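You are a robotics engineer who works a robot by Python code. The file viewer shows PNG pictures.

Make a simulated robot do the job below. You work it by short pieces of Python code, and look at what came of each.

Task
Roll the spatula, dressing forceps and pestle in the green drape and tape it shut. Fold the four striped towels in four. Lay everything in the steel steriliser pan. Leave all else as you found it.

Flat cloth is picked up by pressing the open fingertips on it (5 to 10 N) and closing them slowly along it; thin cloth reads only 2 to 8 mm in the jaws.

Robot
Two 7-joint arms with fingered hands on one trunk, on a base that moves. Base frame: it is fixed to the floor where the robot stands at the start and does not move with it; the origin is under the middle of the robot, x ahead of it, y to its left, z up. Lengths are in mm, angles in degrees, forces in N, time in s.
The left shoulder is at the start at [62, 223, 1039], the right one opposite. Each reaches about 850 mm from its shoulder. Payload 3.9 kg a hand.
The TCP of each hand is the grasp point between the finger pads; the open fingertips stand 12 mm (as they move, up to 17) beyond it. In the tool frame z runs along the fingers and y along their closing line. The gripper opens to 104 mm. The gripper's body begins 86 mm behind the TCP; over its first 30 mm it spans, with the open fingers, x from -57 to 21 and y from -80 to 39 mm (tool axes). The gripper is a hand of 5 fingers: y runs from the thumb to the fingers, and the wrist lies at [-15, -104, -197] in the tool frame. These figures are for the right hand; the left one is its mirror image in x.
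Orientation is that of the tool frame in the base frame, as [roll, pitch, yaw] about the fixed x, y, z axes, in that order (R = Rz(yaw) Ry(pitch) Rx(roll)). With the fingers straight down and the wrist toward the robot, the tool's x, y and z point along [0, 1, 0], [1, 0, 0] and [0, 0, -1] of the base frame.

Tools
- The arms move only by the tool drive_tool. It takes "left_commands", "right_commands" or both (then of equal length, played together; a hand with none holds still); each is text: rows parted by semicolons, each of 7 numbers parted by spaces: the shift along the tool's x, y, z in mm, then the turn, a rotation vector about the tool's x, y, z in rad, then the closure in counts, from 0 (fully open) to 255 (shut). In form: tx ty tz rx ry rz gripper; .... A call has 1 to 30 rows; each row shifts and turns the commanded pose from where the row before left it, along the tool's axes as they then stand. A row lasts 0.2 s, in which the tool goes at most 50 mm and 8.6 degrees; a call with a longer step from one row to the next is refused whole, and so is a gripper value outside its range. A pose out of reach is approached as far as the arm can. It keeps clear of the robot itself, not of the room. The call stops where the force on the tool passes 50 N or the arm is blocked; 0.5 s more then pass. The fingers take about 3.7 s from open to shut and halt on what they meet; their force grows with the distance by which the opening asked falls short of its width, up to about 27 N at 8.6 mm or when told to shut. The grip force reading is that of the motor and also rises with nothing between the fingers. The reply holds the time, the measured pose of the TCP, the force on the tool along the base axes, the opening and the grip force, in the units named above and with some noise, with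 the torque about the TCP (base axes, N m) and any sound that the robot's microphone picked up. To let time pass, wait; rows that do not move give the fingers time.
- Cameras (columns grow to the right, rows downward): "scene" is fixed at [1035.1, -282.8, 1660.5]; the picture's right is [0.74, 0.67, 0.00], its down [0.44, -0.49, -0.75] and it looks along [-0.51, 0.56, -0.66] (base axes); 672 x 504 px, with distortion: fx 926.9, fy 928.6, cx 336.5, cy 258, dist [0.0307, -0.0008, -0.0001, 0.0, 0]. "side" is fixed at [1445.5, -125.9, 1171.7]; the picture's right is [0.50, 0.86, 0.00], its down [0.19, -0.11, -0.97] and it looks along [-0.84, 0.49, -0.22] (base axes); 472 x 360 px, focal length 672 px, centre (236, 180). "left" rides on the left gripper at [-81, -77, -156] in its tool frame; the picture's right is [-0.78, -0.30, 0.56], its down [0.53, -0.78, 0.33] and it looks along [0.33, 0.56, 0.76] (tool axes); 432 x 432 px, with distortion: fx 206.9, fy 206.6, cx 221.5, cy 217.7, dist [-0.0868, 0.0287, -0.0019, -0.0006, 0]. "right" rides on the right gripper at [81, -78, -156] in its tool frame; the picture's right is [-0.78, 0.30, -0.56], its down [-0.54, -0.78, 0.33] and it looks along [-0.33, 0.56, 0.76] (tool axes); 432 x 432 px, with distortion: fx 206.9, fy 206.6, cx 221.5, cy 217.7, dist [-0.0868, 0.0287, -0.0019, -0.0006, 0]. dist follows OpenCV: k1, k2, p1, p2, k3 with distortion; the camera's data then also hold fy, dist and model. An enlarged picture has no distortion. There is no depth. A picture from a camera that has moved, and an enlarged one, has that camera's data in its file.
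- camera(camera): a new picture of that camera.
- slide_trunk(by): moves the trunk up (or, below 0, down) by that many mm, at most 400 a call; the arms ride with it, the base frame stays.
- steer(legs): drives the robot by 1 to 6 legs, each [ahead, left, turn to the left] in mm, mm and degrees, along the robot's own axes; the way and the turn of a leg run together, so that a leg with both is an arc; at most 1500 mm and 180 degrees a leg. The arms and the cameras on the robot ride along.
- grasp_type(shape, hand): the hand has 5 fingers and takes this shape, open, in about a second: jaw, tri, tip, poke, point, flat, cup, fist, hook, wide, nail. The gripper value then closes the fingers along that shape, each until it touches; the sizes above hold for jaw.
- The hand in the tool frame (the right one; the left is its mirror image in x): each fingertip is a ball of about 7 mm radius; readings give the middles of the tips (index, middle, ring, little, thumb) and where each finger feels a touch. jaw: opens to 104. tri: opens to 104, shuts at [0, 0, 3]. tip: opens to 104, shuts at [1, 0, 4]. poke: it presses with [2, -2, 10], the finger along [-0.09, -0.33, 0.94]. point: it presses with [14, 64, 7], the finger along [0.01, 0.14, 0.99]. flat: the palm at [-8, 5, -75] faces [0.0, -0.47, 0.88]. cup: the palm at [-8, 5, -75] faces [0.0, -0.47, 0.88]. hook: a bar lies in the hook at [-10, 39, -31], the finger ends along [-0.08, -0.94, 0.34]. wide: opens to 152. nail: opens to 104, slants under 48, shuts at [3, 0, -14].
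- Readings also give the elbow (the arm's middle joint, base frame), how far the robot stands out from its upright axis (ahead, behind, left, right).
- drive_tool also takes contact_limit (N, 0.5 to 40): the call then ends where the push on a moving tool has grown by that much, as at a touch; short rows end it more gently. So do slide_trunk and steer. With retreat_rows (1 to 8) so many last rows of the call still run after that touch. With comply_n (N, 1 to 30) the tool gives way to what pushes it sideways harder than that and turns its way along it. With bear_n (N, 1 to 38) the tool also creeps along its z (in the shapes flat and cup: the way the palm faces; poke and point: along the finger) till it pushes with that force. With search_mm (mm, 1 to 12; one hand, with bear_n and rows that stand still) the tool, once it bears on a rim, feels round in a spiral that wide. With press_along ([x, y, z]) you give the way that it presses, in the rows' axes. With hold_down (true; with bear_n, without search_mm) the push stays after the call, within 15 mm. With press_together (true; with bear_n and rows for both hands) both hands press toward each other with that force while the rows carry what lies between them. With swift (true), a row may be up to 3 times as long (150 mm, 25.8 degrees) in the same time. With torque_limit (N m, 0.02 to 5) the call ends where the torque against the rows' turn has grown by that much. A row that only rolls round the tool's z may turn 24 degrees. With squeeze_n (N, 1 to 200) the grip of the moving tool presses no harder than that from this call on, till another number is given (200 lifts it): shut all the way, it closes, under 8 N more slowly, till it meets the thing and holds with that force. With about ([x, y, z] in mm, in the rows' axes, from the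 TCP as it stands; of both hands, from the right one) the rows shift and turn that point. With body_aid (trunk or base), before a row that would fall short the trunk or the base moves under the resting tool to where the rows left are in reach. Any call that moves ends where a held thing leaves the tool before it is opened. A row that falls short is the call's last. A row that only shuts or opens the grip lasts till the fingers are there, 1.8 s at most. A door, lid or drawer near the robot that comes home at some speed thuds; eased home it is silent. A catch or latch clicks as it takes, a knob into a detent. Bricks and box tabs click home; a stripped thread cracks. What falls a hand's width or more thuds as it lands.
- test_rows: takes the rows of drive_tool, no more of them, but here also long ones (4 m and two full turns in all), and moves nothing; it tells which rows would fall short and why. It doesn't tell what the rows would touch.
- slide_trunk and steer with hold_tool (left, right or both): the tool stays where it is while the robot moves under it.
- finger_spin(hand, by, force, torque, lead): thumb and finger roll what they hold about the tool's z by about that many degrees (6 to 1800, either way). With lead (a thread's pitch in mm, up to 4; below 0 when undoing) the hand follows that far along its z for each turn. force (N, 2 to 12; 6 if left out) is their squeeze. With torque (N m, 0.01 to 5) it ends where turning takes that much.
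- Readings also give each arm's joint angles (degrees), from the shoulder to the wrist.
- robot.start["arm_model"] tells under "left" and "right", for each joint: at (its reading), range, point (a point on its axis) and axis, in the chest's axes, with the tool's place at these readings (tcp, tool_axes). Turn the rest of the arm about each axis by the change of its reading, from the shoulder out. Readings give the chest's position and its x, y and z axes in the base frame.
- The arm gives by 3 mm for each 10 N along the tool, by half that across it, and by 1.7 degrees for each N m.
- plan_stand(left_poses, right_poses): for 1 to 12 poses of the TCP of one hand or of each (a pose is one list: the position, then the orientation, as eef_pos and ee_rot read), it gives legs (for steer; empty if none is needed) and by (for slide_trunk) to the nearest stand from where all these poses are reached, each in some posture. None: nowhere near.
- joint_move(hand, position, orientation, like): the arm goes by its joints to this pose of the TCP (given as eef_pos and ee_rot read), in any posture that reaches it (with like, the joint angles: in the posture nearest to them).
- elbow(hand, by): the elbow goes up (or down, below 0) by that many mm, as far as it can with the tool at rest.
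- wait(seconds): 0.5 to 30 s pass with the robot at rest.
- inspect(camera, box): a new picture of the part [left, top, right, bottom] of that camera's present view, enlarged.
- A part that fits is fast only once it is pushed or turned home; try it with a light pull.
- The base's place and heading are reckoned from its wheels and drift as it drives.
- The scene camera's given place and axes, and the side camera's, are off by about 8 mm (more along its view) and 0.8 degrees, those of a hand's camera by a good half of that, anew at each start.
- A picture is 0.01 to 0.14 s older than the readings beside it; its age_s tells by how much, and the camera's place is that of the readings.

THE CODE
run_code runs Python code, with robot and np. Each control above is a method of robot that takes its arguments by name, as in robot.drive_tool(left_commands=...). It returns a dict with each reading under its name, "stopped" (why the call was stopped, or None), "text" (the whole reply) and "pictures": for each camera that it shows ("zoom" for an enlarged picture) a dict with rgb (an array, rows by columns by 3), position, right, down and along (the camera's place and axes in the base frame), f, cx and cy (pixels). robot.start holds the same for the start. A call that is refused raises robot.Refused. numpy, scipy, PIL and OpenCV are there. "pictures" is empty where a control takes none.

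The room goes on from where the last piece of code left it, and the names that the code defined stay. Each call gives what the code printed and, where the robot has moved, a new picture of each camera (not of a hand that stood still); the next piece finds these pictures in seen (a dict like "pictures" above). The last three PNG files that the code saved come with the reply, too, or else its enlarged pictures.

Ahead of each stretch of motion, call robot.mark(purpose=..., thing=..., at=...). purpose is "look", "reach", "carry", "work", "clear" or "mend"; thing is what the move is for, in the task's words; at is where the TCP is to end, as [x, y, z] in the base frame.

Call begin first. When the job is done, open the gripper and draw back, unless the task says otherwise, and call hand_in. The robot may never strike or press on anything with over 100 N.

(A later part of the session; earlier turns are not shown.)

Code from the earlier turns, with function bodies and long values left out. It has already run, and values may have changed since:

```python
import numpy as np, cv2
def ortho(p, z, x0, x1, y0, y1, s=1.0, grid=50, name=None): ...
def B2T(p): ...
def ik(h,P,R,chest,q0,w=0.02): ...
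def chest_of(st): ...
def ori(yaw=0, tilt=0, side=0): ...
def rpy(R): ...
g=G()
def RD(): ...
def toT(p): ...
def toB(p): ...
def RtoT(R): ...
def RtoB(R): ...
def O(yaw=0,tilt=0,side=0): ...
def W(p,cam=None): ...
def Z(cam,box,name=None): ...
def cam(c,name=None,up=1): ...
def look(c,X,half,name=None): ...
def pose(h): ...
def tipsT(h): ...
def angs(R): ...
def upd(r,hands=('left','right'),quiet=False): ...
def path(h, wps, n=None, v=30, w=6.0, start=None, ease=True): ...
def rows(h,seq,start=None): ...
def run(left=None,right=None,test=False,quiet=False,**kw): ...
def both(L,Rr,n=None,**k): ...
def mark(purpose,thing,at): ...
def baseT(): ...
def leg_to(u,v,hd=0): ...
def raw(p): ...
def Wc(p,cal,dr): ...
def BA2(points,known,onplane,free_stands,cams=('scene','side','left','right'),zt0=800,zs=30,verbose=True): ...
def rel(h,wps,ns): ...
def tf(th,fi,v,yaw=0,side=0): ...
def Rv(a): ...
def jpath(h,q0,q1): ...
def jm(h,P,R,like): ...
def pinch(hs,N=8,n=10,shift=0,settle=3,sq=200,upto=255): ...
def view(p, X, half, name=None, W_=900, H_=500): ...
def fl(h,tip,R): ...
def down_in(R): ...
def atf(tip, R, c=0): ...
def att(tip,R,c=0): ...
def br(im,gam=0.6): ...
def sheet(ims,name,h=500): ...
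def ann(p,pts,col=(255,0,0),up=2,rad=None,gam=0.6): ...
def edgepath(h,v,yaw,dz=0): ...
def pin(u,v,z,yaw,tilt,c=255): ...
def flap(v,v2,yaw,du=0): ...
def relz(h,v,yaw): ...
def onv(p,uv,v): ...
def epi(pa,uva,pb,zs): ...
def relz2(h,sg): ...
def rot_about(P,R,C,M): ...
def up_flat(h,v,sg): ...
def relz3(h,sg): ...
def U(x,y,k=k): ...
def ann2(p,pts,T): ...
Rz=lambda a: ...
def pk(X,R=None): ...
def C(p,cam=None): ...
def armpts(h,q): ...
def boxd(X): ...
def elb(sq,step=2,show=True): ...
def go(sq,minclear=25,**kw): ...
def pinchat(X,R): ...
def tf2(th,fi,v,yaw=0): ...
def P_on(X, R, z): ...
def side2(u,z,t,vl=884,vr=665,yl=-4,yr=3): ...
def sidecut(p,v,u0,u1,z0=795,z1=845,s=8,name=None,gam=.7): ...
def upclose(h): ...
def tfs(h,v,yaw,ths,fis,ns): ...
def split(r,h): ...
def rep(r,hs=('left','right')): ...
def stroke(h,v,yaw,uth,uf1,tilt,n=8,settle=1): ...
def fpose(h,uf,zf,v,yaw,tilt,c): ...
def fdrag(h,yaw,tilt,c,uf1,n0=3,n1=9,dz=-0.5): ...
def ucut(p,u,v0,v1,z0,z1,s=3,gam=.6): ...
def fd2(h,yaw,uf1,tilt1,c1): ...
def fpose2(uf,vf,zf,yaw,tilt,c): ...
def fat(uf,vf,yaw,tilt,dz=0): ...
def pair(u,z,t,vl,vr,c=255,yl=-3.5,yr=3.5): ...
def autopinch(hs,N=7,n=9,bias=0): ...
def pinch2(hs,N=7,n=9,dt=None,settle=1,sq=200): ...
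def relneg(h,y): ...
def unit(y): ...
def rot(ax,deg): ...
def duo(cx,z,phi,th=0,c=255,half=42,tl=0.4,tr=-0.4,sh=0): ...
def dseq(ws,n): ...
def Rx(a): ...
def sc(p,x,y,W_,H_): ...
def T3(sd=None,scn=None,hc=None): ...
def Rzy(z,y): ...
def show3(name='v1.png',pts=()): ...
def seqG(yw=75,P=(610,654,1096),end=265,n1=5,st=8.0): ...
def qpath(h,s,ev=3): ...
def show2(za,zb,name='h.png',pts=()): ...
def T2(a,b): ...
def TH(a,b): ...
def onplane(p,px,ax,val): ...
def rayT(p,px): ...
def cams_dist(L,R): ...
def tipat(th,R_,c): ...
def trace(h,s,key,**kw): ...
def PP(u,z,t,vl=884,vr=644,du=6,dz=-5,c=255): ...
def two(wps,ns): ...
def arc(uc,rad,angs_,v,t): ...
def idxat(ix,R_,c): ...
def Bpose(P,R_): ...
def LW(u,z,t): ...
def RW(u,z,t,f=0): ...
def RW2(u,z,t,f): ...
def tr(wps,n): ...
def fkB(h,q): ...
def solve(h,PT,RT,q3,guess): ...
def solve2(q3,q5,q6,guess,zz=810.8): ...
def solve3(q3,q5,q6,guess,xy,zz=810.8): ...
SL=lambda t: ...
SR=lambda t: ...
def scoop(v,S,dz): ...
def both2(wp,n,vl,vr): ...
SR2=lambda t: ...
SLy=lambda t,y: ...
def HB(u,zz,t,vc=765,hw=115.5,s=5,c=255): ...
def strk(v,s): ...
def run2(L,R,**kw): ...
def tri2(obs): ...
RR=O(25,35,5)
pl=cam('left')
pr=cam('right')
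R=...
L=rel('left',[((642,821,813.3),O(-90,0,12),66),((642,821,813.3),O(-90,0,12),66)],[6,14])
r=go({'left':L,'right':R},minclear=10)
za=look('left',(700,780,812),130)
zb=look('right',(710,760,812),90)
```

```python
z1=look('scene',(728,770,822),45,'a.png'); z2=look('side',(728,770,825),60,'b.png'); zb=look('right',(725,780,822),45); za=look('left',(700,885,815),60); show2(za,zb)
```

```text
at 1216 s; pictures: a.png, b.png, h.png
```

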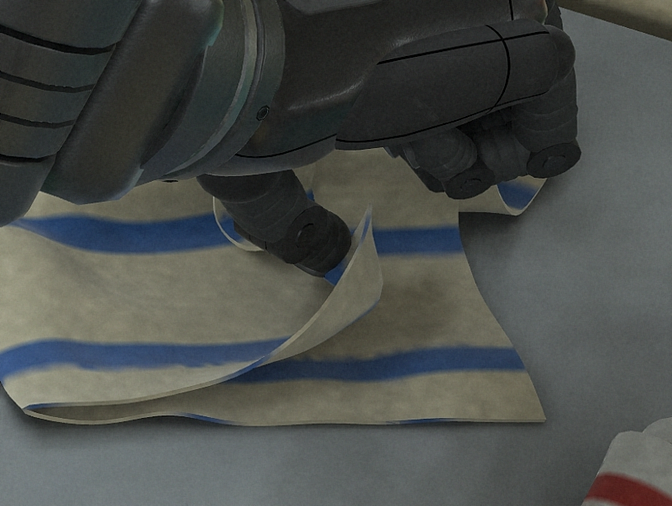

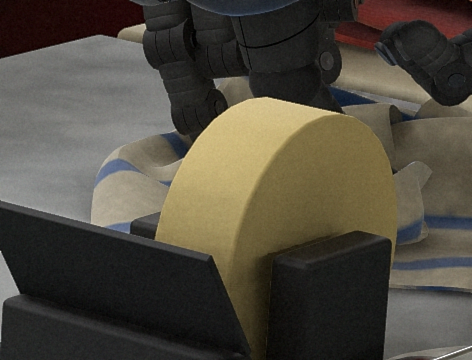

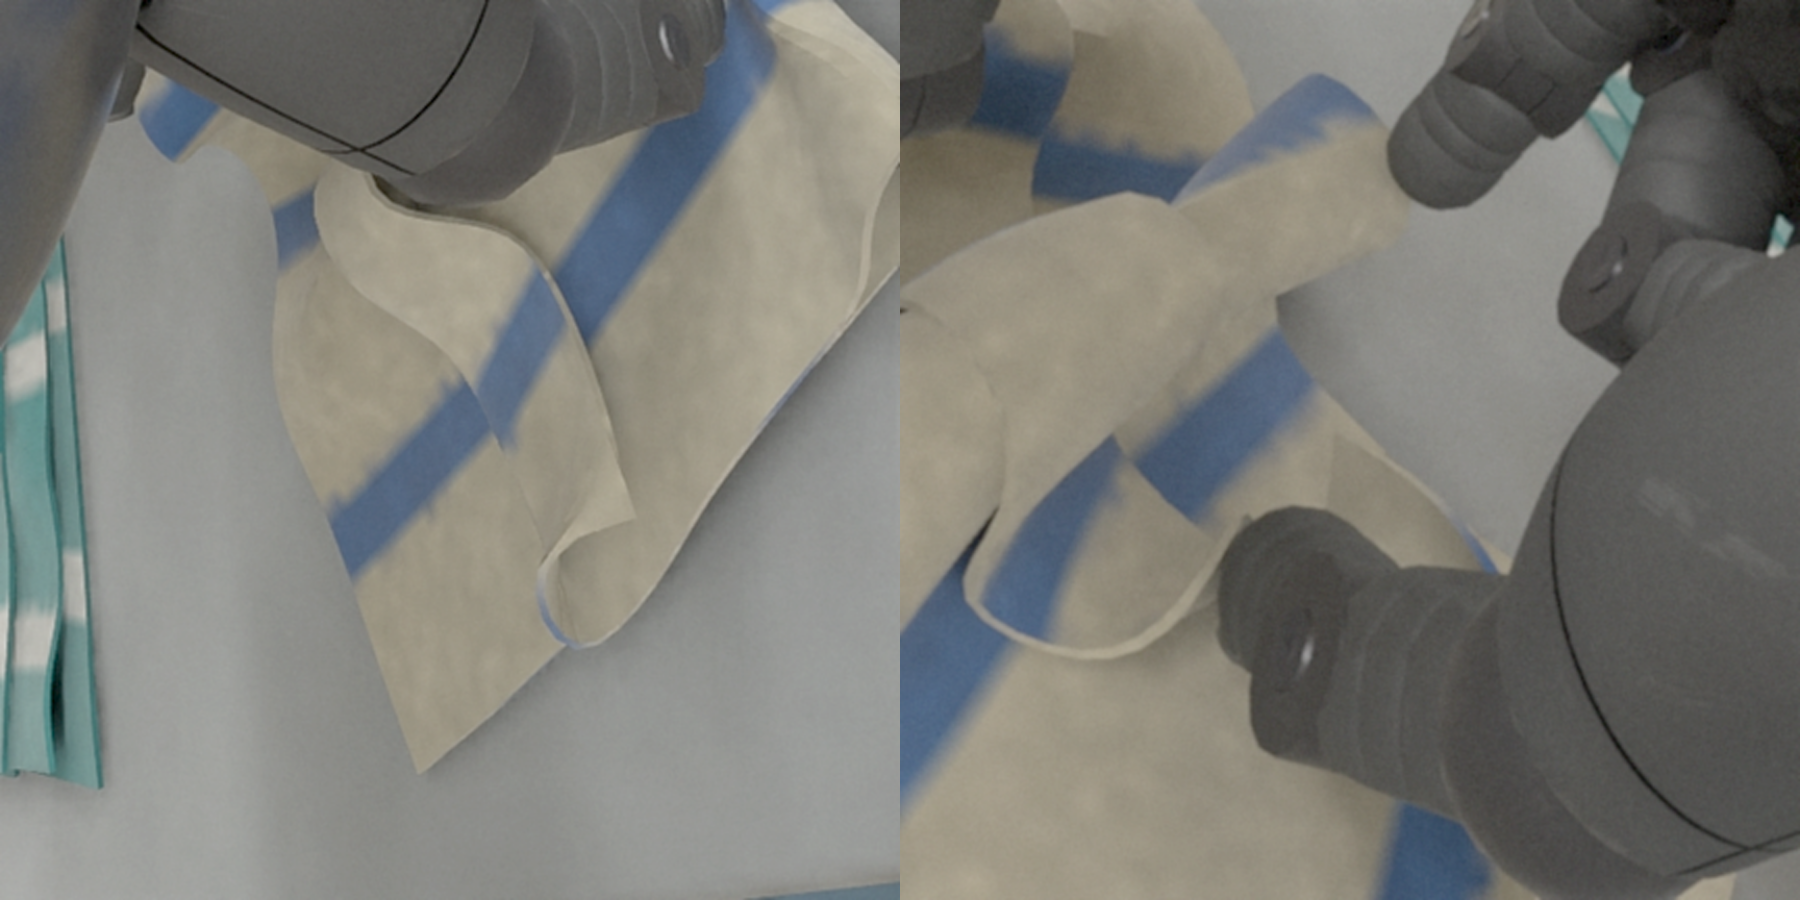

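```python
S9=lambda p_,x,y:(p_,sc(p_,x,y,900,900))
print('corner',tri2([(z1,(372,207)),S9(zb,435,435)]),tri2([(z2,(432,170)),S9(zb,435,435)]))
print('ridge end',tri2([(z1,(381,298)),(z2,(428,232))]))
print('loop',tri2([(z1,(228,238)),S9(zb,150,645)]))
print('bottom corner',np.round(onplane(z1,(545,421),2,803)), 'spine end',np.round(onplane(z1,(22,412),2,806)))
for nm,xy,zz_ in (('L flap corner',(633,518),822),('L ridge end',(560,640),812),('L bottom corner',(420,772),803),('L flap edge stripe',(560,295),818)): print(nm,np.round(onplane(za,sc(za,*xy,900,900),2,zz_)))
print(np.round(tipsT('right')[[0,4]],1))
```

```text
corner (array([720.3, 779.3, 826.1]), [1.5, 1.5]) (array([723.2, 780.9, 823.8]), [1.5, 1.5])
ridge end (array([730.6, 770.8, 807.7]), [0.1, 0.1])
loop (array([689.3, 766.6, 813.1]), [0.3, 0.3])
bottom corner [783. 749. 803.] spine end [670. 677. 806.]
L flap corner [662. 903. 822.]
L ridge end [692. 912. 812.]
L bottom corner [741. 923. 803.]
L flap edge stripe [668. 876. 818.]
[[744.1 809.3 840.2]
 [720.1 771.9 816.4]]
at 1216 s; pictures: none, as the robot has not moved
```

```python
RR=O(58,30,5)
R=rel('right',[tipat((720,773,815),RR,235),tipat((720,773,815),RR,255),tipat((720,773,815),RR,255)],[5,2,2])
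mark('mend','beige/blue striped towel',(722,690,845))
r=run(right=R,squeeze_n=9)
R=rel('right',[[((727,762,830),O(52,24,5),255),((728,725,840),O(35,14,5),255),((724,690,845),O(15,4,5),255)]],[13])
r=trace('right',R,None); rep(r)
z1=look('scene',(700,740,815),150,'a.png'); za=look('left',(700,780,812),130); zb=look('right',(715,720,825),80); show2(za,zb)
```

```text
t 1218.3 stopped: None
  right [723.1 777.  820.1] ang [58.2 29.9  5.2] F [0.6 0.7 1.3] open 8.7 ff 9.2 q [76, 26, -102, 72, -12, 12, 92]
   left_mean force [-0.11, 0.11, 5.39]
   right_mean force [0.52, 0.83, 1.25]
   right joints allow a turn about the tool's z of [190.0, -70.0]
   stops so far 1
t 1220.3 stopped: stopped in row 6 (right hand): the held thing left the tool; the commanded pose is now the measured one
  right [727.  743.2 836.2] ang [43.  18.8  5.3] F [0.6 0.5 0.4] open 0.0 ff 7.5 q [96, 23, -127, 83, 1, -7, 108]
   right joints allow a turn about the tool's z of [170.0, -90.0]
   stops so far 1
   stopped in row 6 (right hand) the held thing left the tool; the commanded pose is now the measured one
t 1222.5 stopped: None
  right [724.  689.  845.3] ang [14.9  4.2  4.9] F [0.6 0.3 0.3] open 0.0 ff 3.0 q [113, 13, -145, 90, 45, -22, 106]
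   right joints allow a turn about the tool's z of [120.0, -20.0]
   stops so far 1
left [[641.1, 797.4, 810.3], [637.7, 825.8, 862.8], [653.1, 828.5, 873.9], [640.9, 846.0, 812.1]] Nt,Nf [1.8 0.2] [0.03, 0.08, -0.04] [0.9, 0.0, 2.0] c 66
right [[726.3, 693.5, 843.0], [720.5, 674.6, 892.2], [721.2, 657.8, 897.6], [716.9, 686.7, 840.6]] Nt,Nf [ 20.6 -20.3] [-0.06, 0.1, -0.01] [0.5, 0.4, 0.3] c 255
at 1224 s; pictures: scene, right, side, a.png, h.png
```

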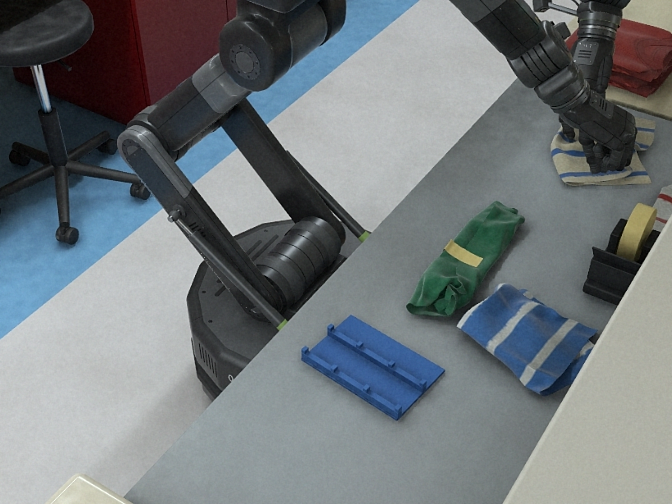

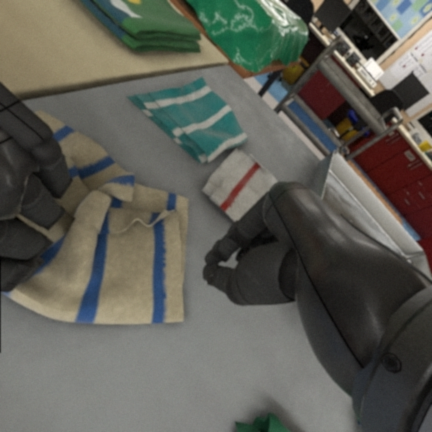

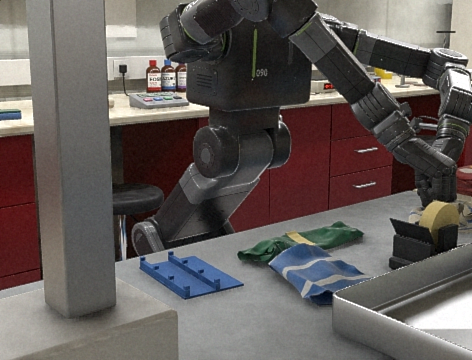

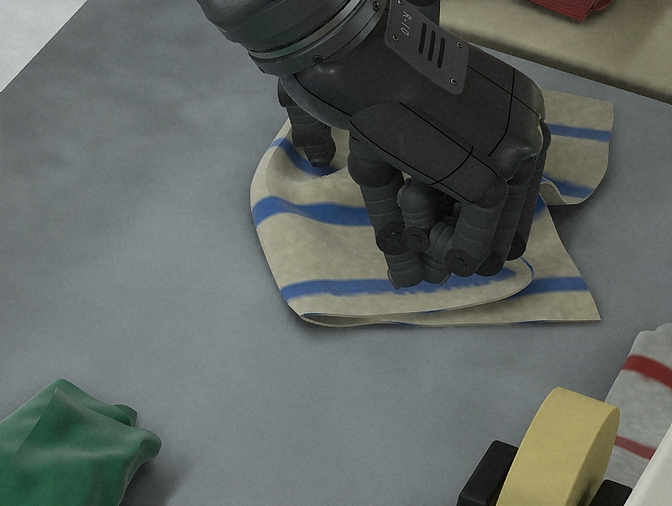

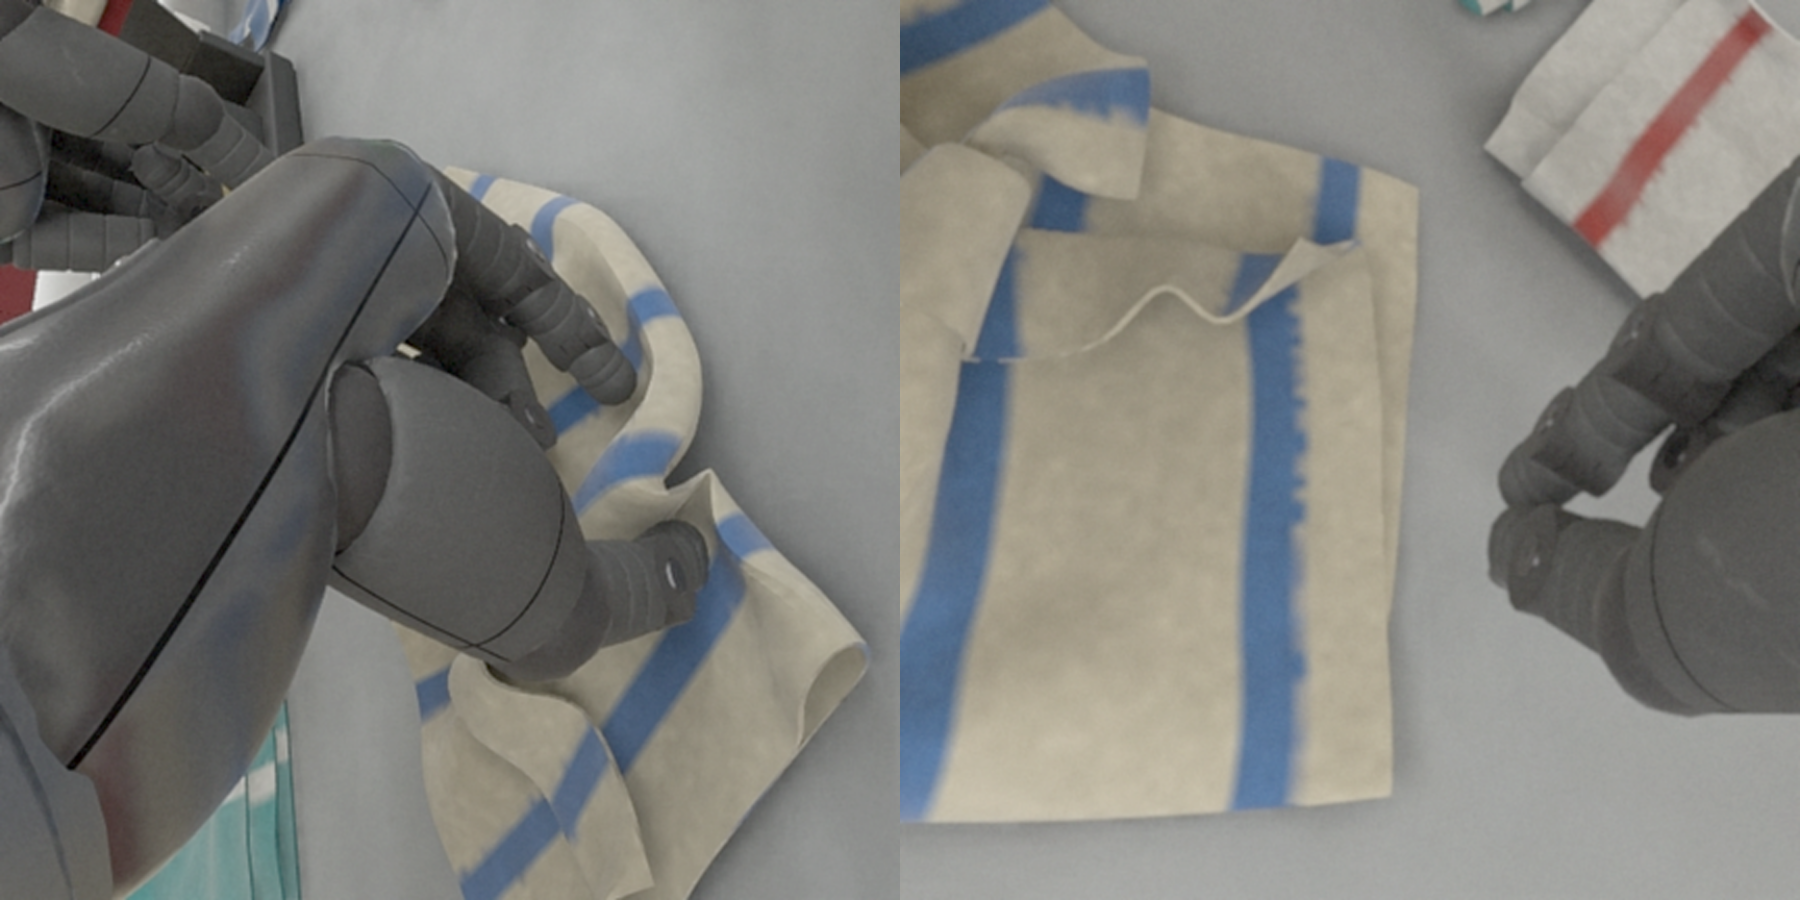

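```python
for nm,xy in (('ridge end',(460,245)),('ridge stripe',(360,254)),('ridge s4',(125,232)),('bottom corner',(518,188)),('spine end',(492,795))): print(nm,np.round(onplane(zb,sc(zb,*xy,900,900),2,807),1))
for nm,xy in (('corner',(400,240)),('dip',(320,322)),('peak',(265,288))): print(nm,[np.round(onplane(zb,sc(zb,*xy,900,900),2,q_)) for q_ in (820,828,836)])
z2=look('side',(735,770,820),70,'b.png'); z1=look('scene',(735,770,820),60,'a.png')
```

```text
ridge end [760.1 748.  807. ]
ridge stripe [741.  761.1 807. ]
ridge s4 [710.6 793.  807. ]
bottom corner [784.1 748.4 807. ]
spine end [676.1 673.3 807. ]
corner [array([742., 756., 820.]), array([737., 755., 828.]), array([731., 754., 836.])]
dip [array([717., 754., 820.]), array([712., 753., 828.]), array([708., 752., 836.])]
peak [array([714., 766., 820.]), array([710., 764., 828.]), array([706., 762., 836.])]
at 1226 s; pictures: b.png, a.png
```

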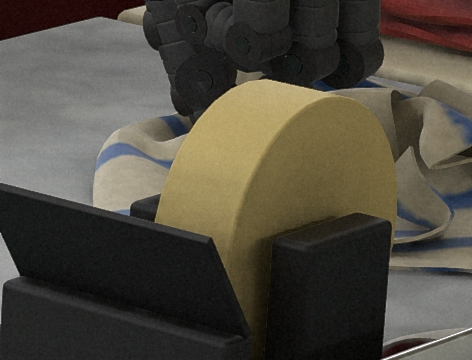

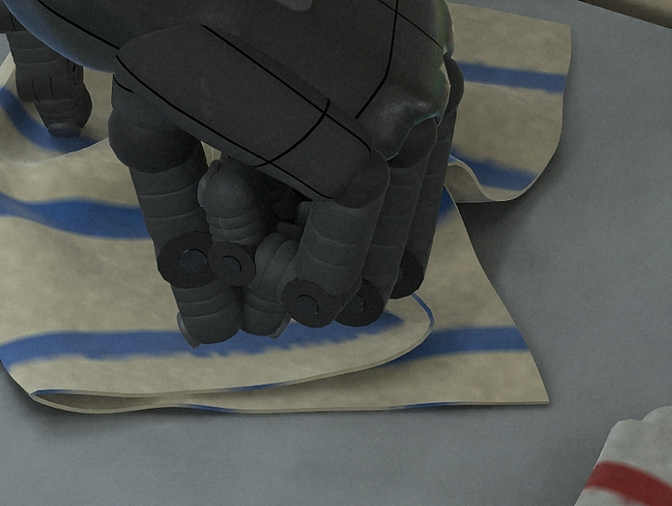

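```python
print(tri2([(z2,(410,148)),S9(zb,400,240)]),tri2([(z2,(448,215)),(z1,(432,320))]))
RR=O(42,35,5)
R=rel('right',[[tipat((703,712,832),O(28,20,5),215),tipat((708,734,818),RR,170),tipat((730,757,816),RR,170)]],[11])
mark('mend','beige/blue striped towel',tuple(R[-1][0]))
r=go({'right':R},minclear=10)
z1=look('scene',(735,765,820),50,'a.png'); z2=look('side',(735,770,820),60,'b.png'); zb=look('right',(735,765,822),45,'c.png'); print(np.round(tipsT('right')[[0,4]],1))
```

```text
(array([732.9, 753.7, 833.3]), [0.3, 0.3]) (array([748.8, 752.5, 815.2]), [0.5, 0.5])
right arm clearance 82 at row 10 [618. 613. 932.] | end elbow [395. 409. 946.] q [ 49.  24. -60.  80.  52. -18.   1.] ikerr 0.0
t 1229.5 stopped: None
  right [743.9 769.4 832.2] ang [41.8 34.8  5.2] F [0.7 0.9 1.2] open 34.9 ff 0.1 q [71, 28, -96, 80, -24, -10, 105]
   right joints allow a turn about the tool's z of [190.0, -300.0]
   stops so far 1
[[760.1 785.3 842.3]
 [729.7 756.6 814.9]]
at 1230 s; pictures: scene, right, side, a.png, b.png, c.png
```

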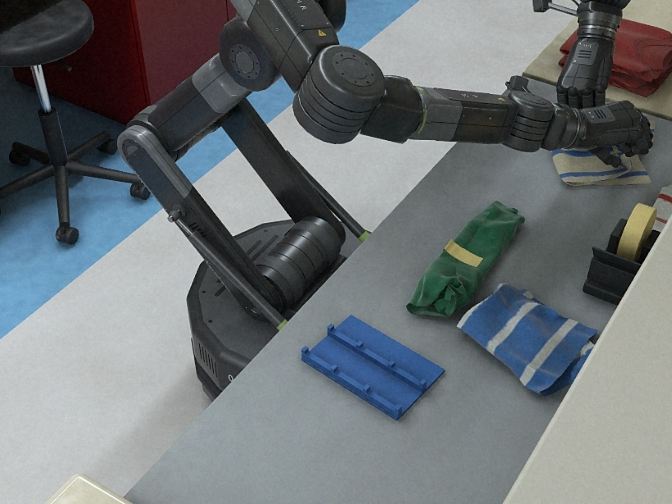

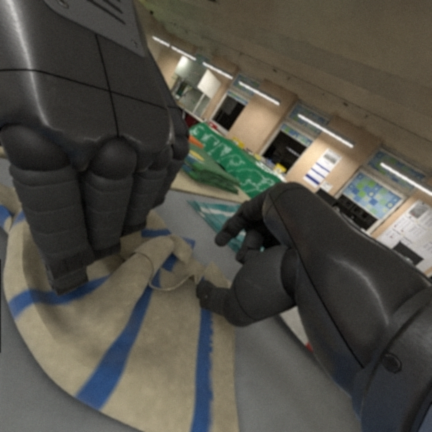

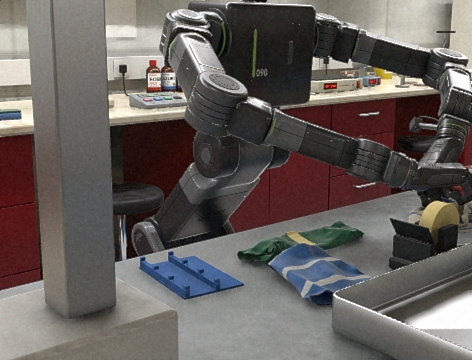

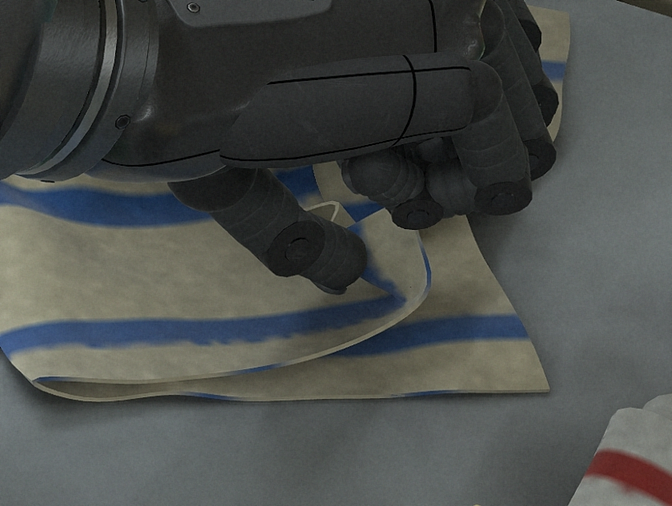

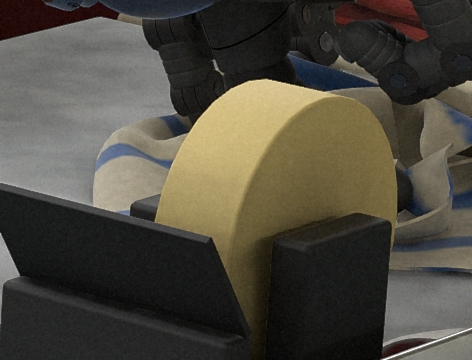

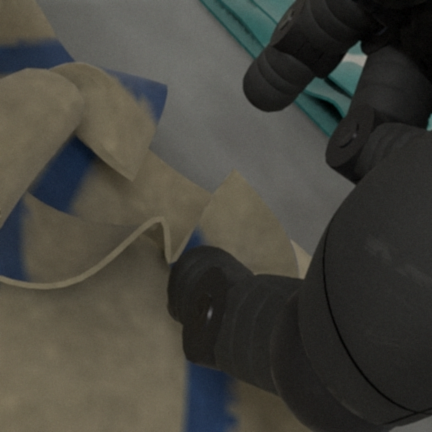

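```python
RR=O(42,18,5)
R=rel('right',[[tipat((738,758,816.5),RR,175)],tipat((738,758,816.5),RR,235),tipat((738,758,816.5),RR,255),tipat((738,758,816.5),RR,255)],[5,5,2,2])
r=run(right=R,squeeze_n=12)
R=rel('right',[[((740,748,828),O(36,14,5),255),((735,725,838),O(26,10,5),255)]],[7])
r=run(right=R); rep(r)
z1=look('scene',(725,740,820),90,'a.png'); z2=look('side',(735,740,825),70,'b.png'); zb=look('right',(730,740,825),60,'c.png')
```

```text
t 1232.8 stopped: None
  right [742.6 762.  822. ] ang [41.9 18.   5.2] F [0.4 0.7 1. ] open 0.0 ff 12.3 q [95, 18, -128, 77, 2, -7, 111]
   left_mean force [0.74, -0.07, 2.34]
   right_mean force [0.49, 0.71, 0.8]
   right joints allow a turn about the tool's z of [150.0, -70.0]
   stops so far 1
t 1234.9 stopped: None
  right [734.2 724.9 837.6] ang [26.2 10.   4.9] F [0.7 0.5 0.2] open 0.0 ff 12.3 q [109, 12, -144, 86, 24, -17, 116]
   right joints allow a turn about the tool's z of [130.0, -90.0]
   stops so far 1
left [[641.1, 797.4, 810.3], [637.6, 825.8, 862.8], [653.0, 828.5, 873.9], [640.8, 846.0, 812.1]] Nt,Nf [1.9 0.5] [0.03, 0.09, -0.05] [0.7, 0.0, 2.4] c 66
right [[735.9, 727.7, 833.7], [729.1, 706.3, 894.3], [734.2, 690.2, 898.6], [733.1, 718.1, 833.4]] Nt,Nf [-98.2  98.4] [-0.06, 0.08, 0.01] [0.6, 0.6, 0.2] c 255
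at 1235 s; pictures: scene, right, side, a.png, b.png, c.png
```

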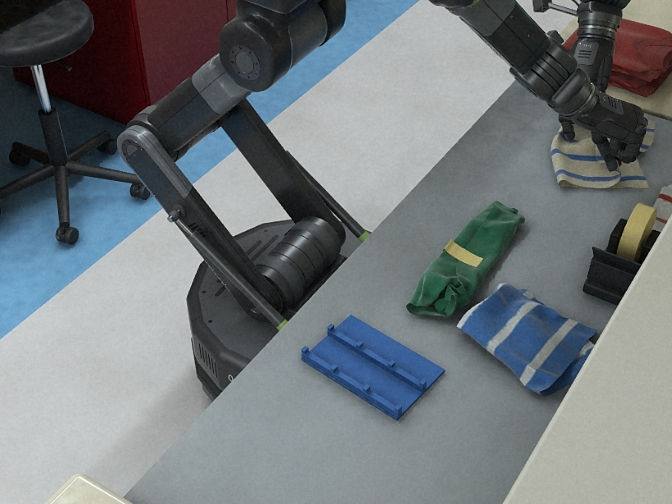

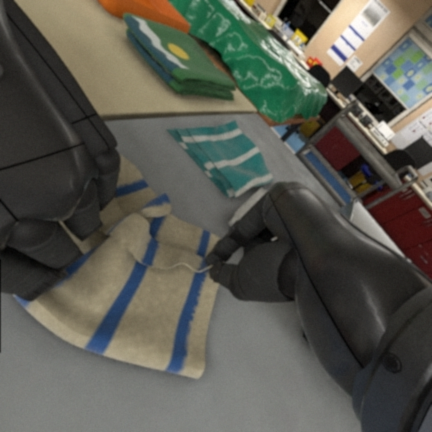

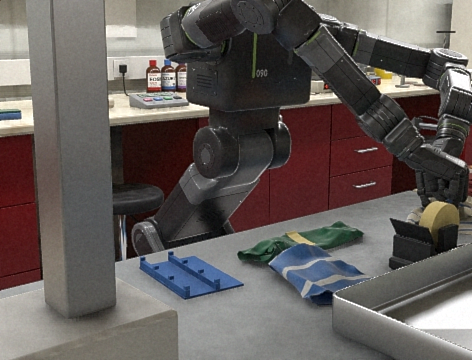

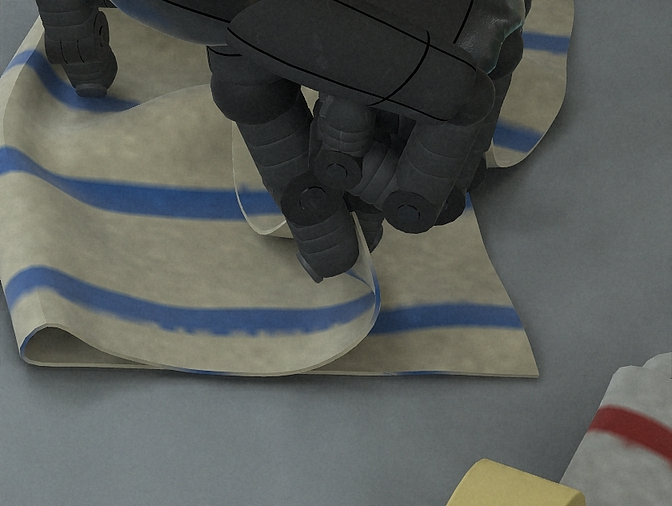

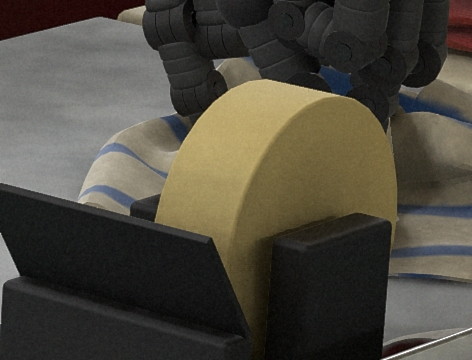

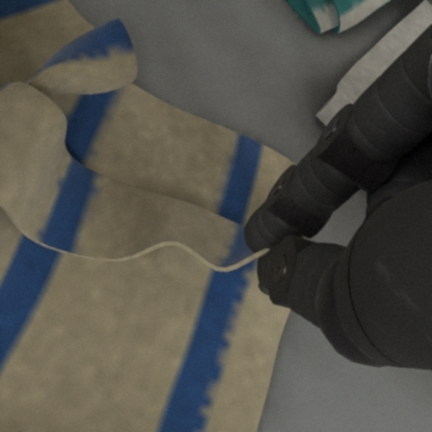

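```python
RL=O(8,35,5)
L=rel('left',[[((640,823,845),O(-85,0,12),80),((630,865,880),O(-45,14,8),130),tipat((612,888,850),O(0,32,5),160),tipat((622,890,835),RL,165)]],[16])
print(cams_dist(L,[(*pose('right'),255)]*len(L)))
mark('mend','beige/blue striped towel',tuple(L[-1][0]))
r=go({'left':L},minclear=10)
z1=look('scene',(680,890,815),60,'a.png'); za=look('left',(675,895,815),45); zb=look('right',(675,890,815),60); show2(za,zb); print(np.round(tipsT('left')[[0,4]],1))
```

```text
123.0
left arm clearance 108 at row 15 [444. 862. 954.] | end elbow [ 235. 1051.  843.] q [ 12.  16. -35. 119. -37. -69.  49.] ikerr 0.0
t 1238.3 stopped: None
  left [641.2 892.4 851.6] ang [ 7.9 35.1  4.8] F [ 0.7 -0.4  0.8] open 37.8 ff 0.0 q [42, 36, -73, 119, -24, -88, 80]
   left joints allow a turn about the tool's z of [310.0, -90.0]
   stops so far 1
[[664.8 896.2 862.9]
 [622.  890.3 834.4]]
at 1238 s; pictures: scene, left, side, a.png, h.png
```

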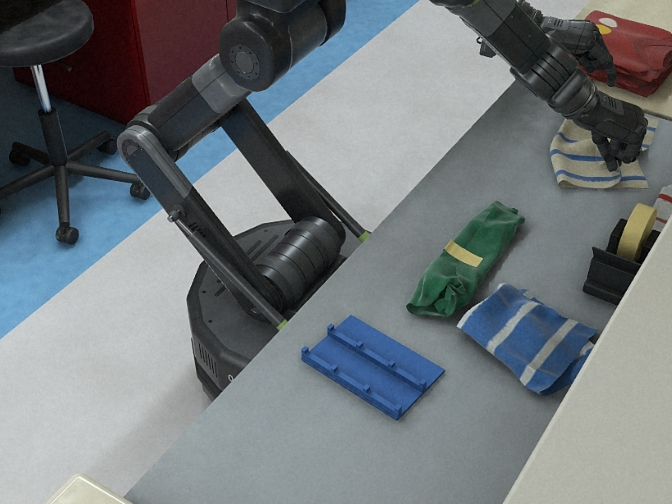

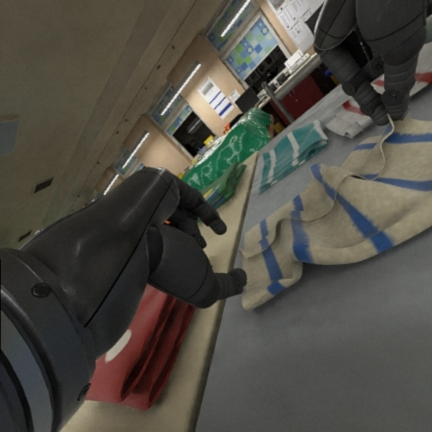

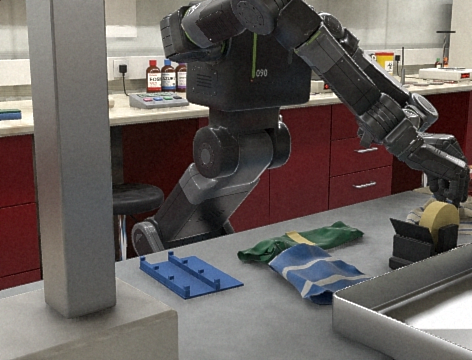

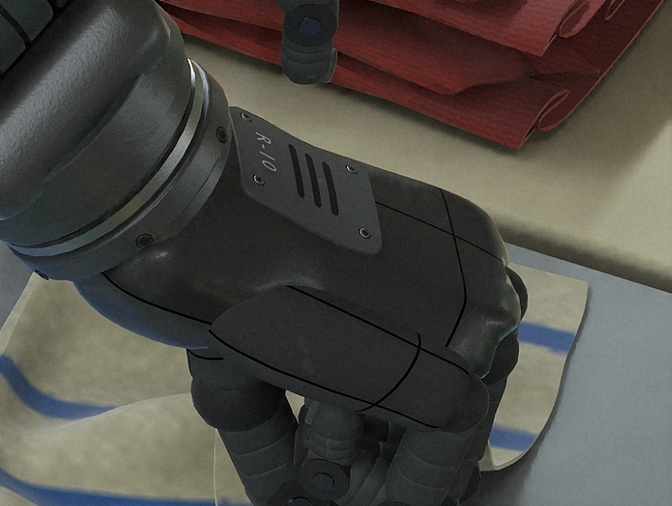

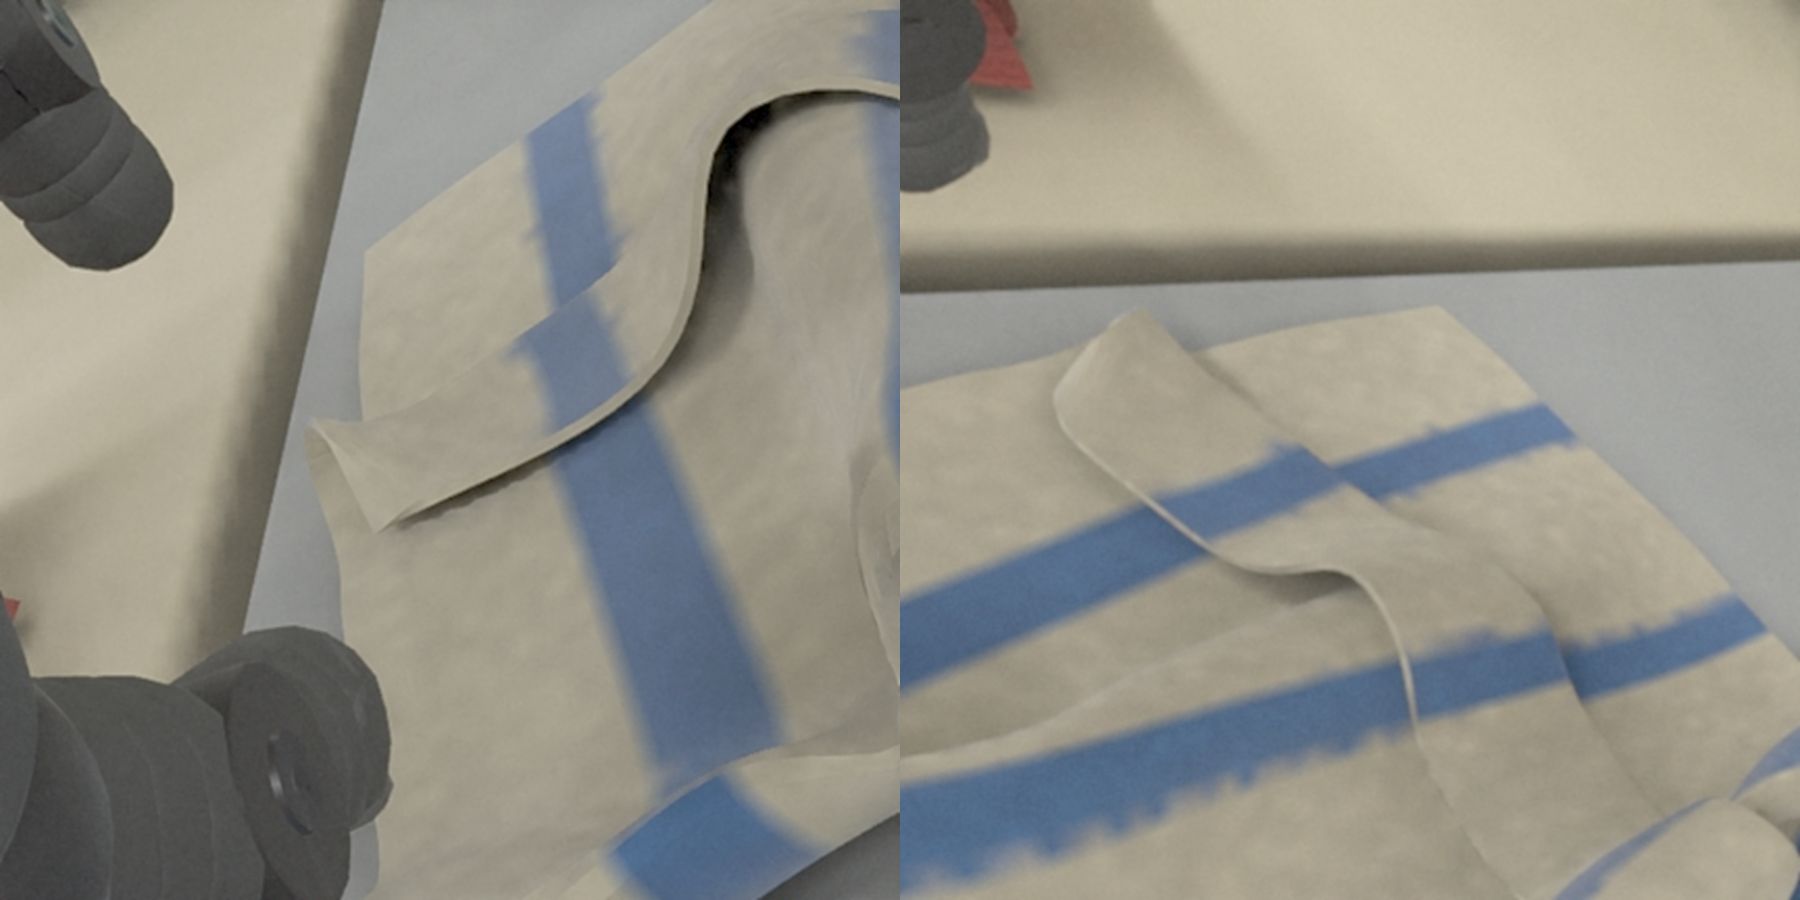

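```python
for a_,b_ in (((381,530),(1057,410)),((315,425),(1130,312)),((595,420),(1178,525)),((730,125),(1350,572)),((366,251),(1440,308)),((555,315),(1320,462))): T2(a_,b_)
```

```text
[675.2 907.5 807.5] [1.6 1.6]
[689.3 914.9 815.4] [0.3 0.3]
[678.7 882.6 806. ] [0.2 0.2]
[686.7 854.2 823.4] [0.4 0.4]
[743.9 926.2 802.1] [0.4 0.4]
[703.1 890.8 804.4] [0.3 0.3]
at 1238 s; pictures: none, as the robot has not moved
```

```python
R=rel('right',[[((738,695,855),O(12,6,5),255),((742,668,875),O(0,4,5),255)]],[10])
print(robot.test_rows(right_commands=rows('right',R))['text'][:200])
mark('mend','beige/blue striped towel',(742,668,875))
r=go({'right':R},minclear=10)
z1=look('scene',(700,780,830),170,'a.png'); za=look('left',(700,820,825),120); zb=look('right',(700,800,825),130); show2(za,zb)
```

```text
every row is in reach
right fingertips at the last pose, as now bent (base frame): [[623.0, 774.0, 872.0], [616.0, 756.0, 933.0], [617.0, 740.0, 937.0], [617.0, 727.0, 941.0], [617.0, 765.0, 872.0]]
right arm clearance 143 at row 2 [ 434.  402. 1004.] | end elbow [ 450.  388. 1053.] q [ 73.  28. -77.  89.  38. -69.  66.] ikerr 0.0
t 1240.8 stopped: None
  right [741.9 668.1 875.2] ang [-0.   4.1  4.8] F [0.6 0.3 0.1] open 0.0 ff 12.1 q [113, 16, -138, 89, 57, -36, 102]
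   right joints allow a turn about the tool's z of [110.0, -30.0]
   stops so far 1
at 1242 s; pictures: scene, right, side, a.png, h.png
```

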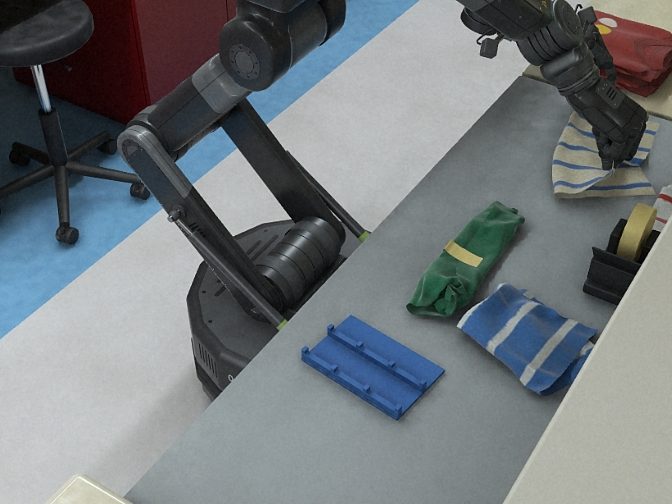

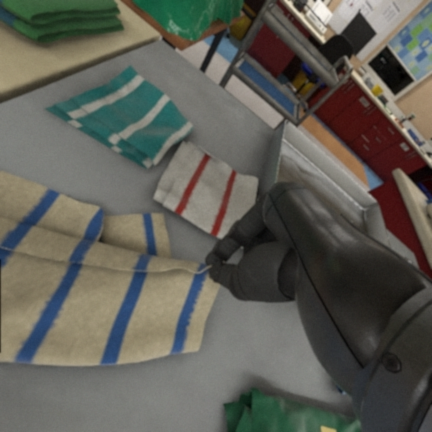

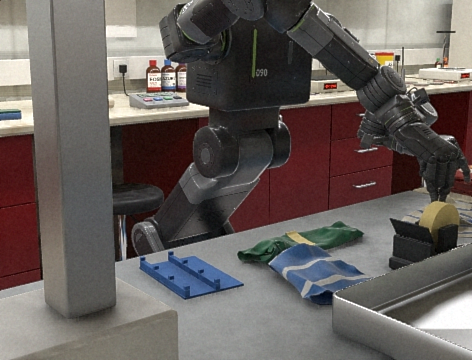

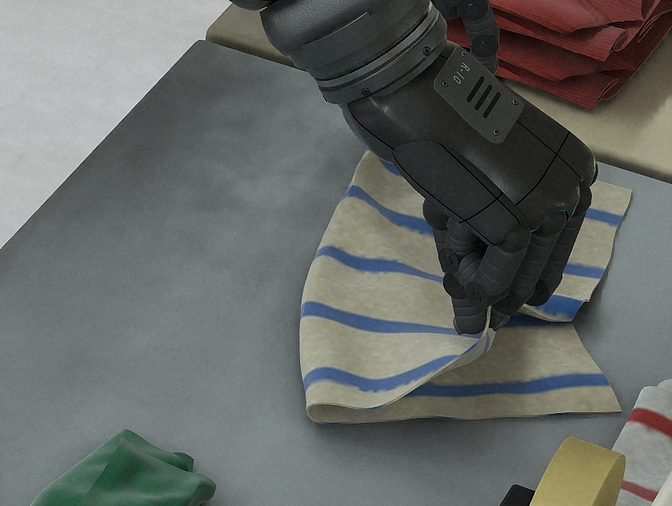

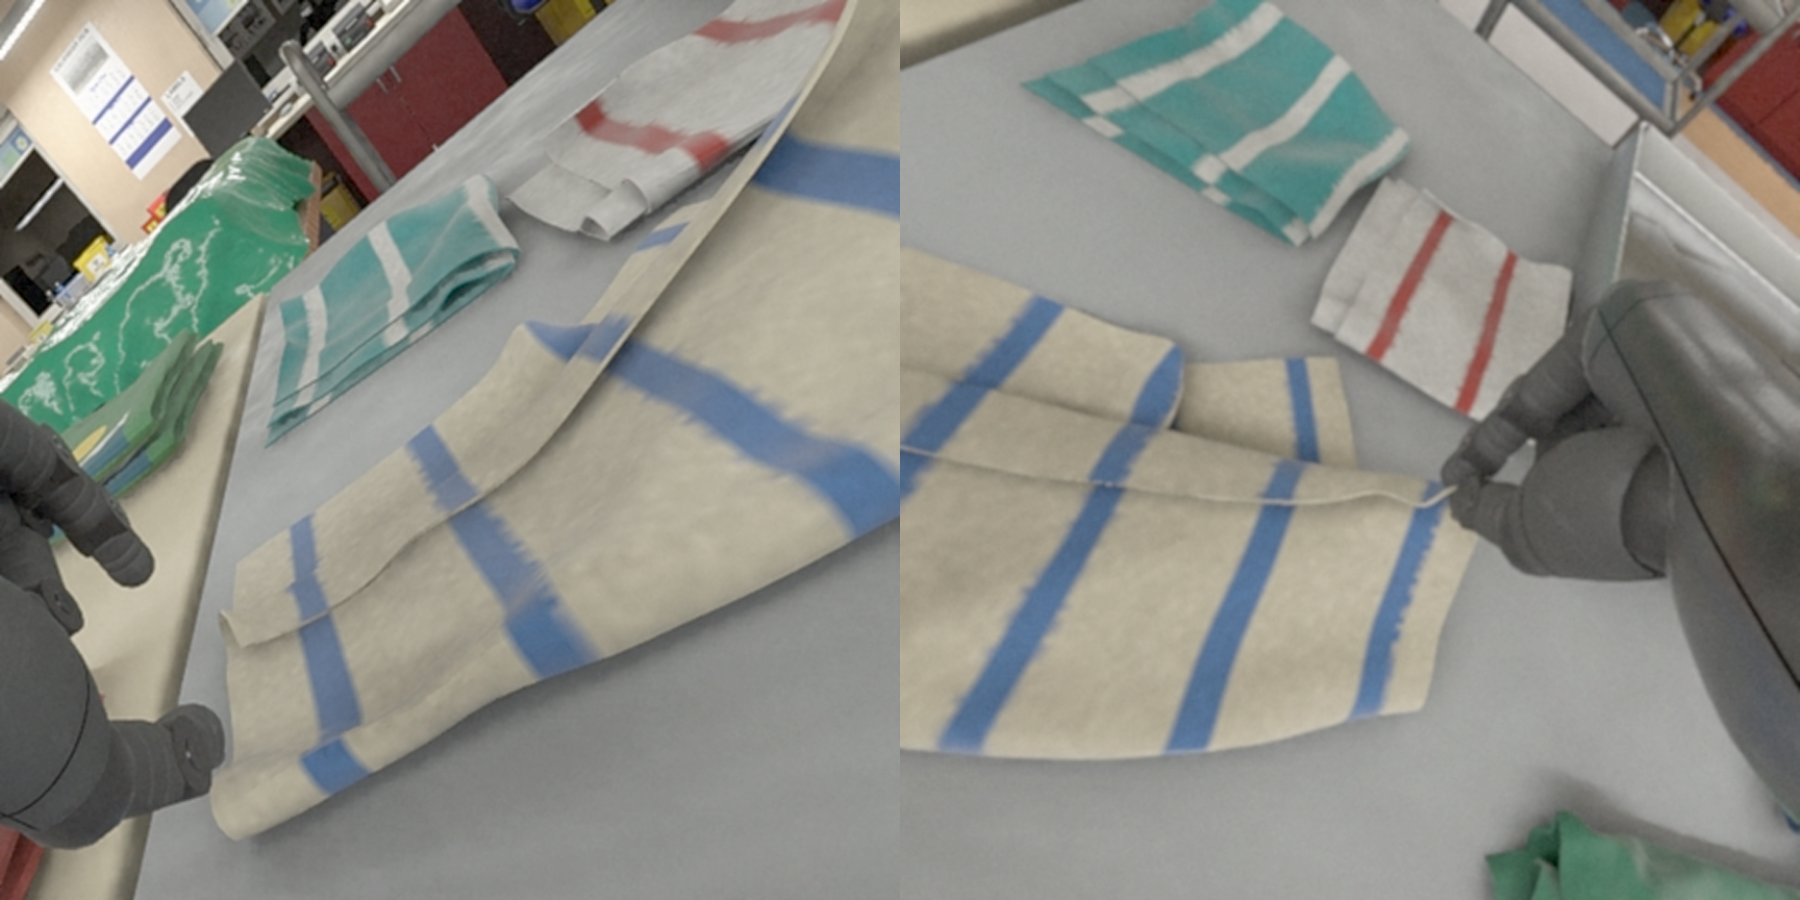

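```python
for a_,b_ in (((765,160),(1277,502)),((607,360),(1105,485)),((460,510),(920,452))): T2(a_,b_)
za=look('left',(705,770,830),55); zb=look('right',(705,770,830),55); show2(za,zb)
```

```text
[716.8 722.2 835.8] [2.7 2.7]
[702.6 771.7 819.6] [1.1 1.1]
[692.7 821.8 807.8] [0.6 0.6]
at 1246 s; pictures: h.png
```

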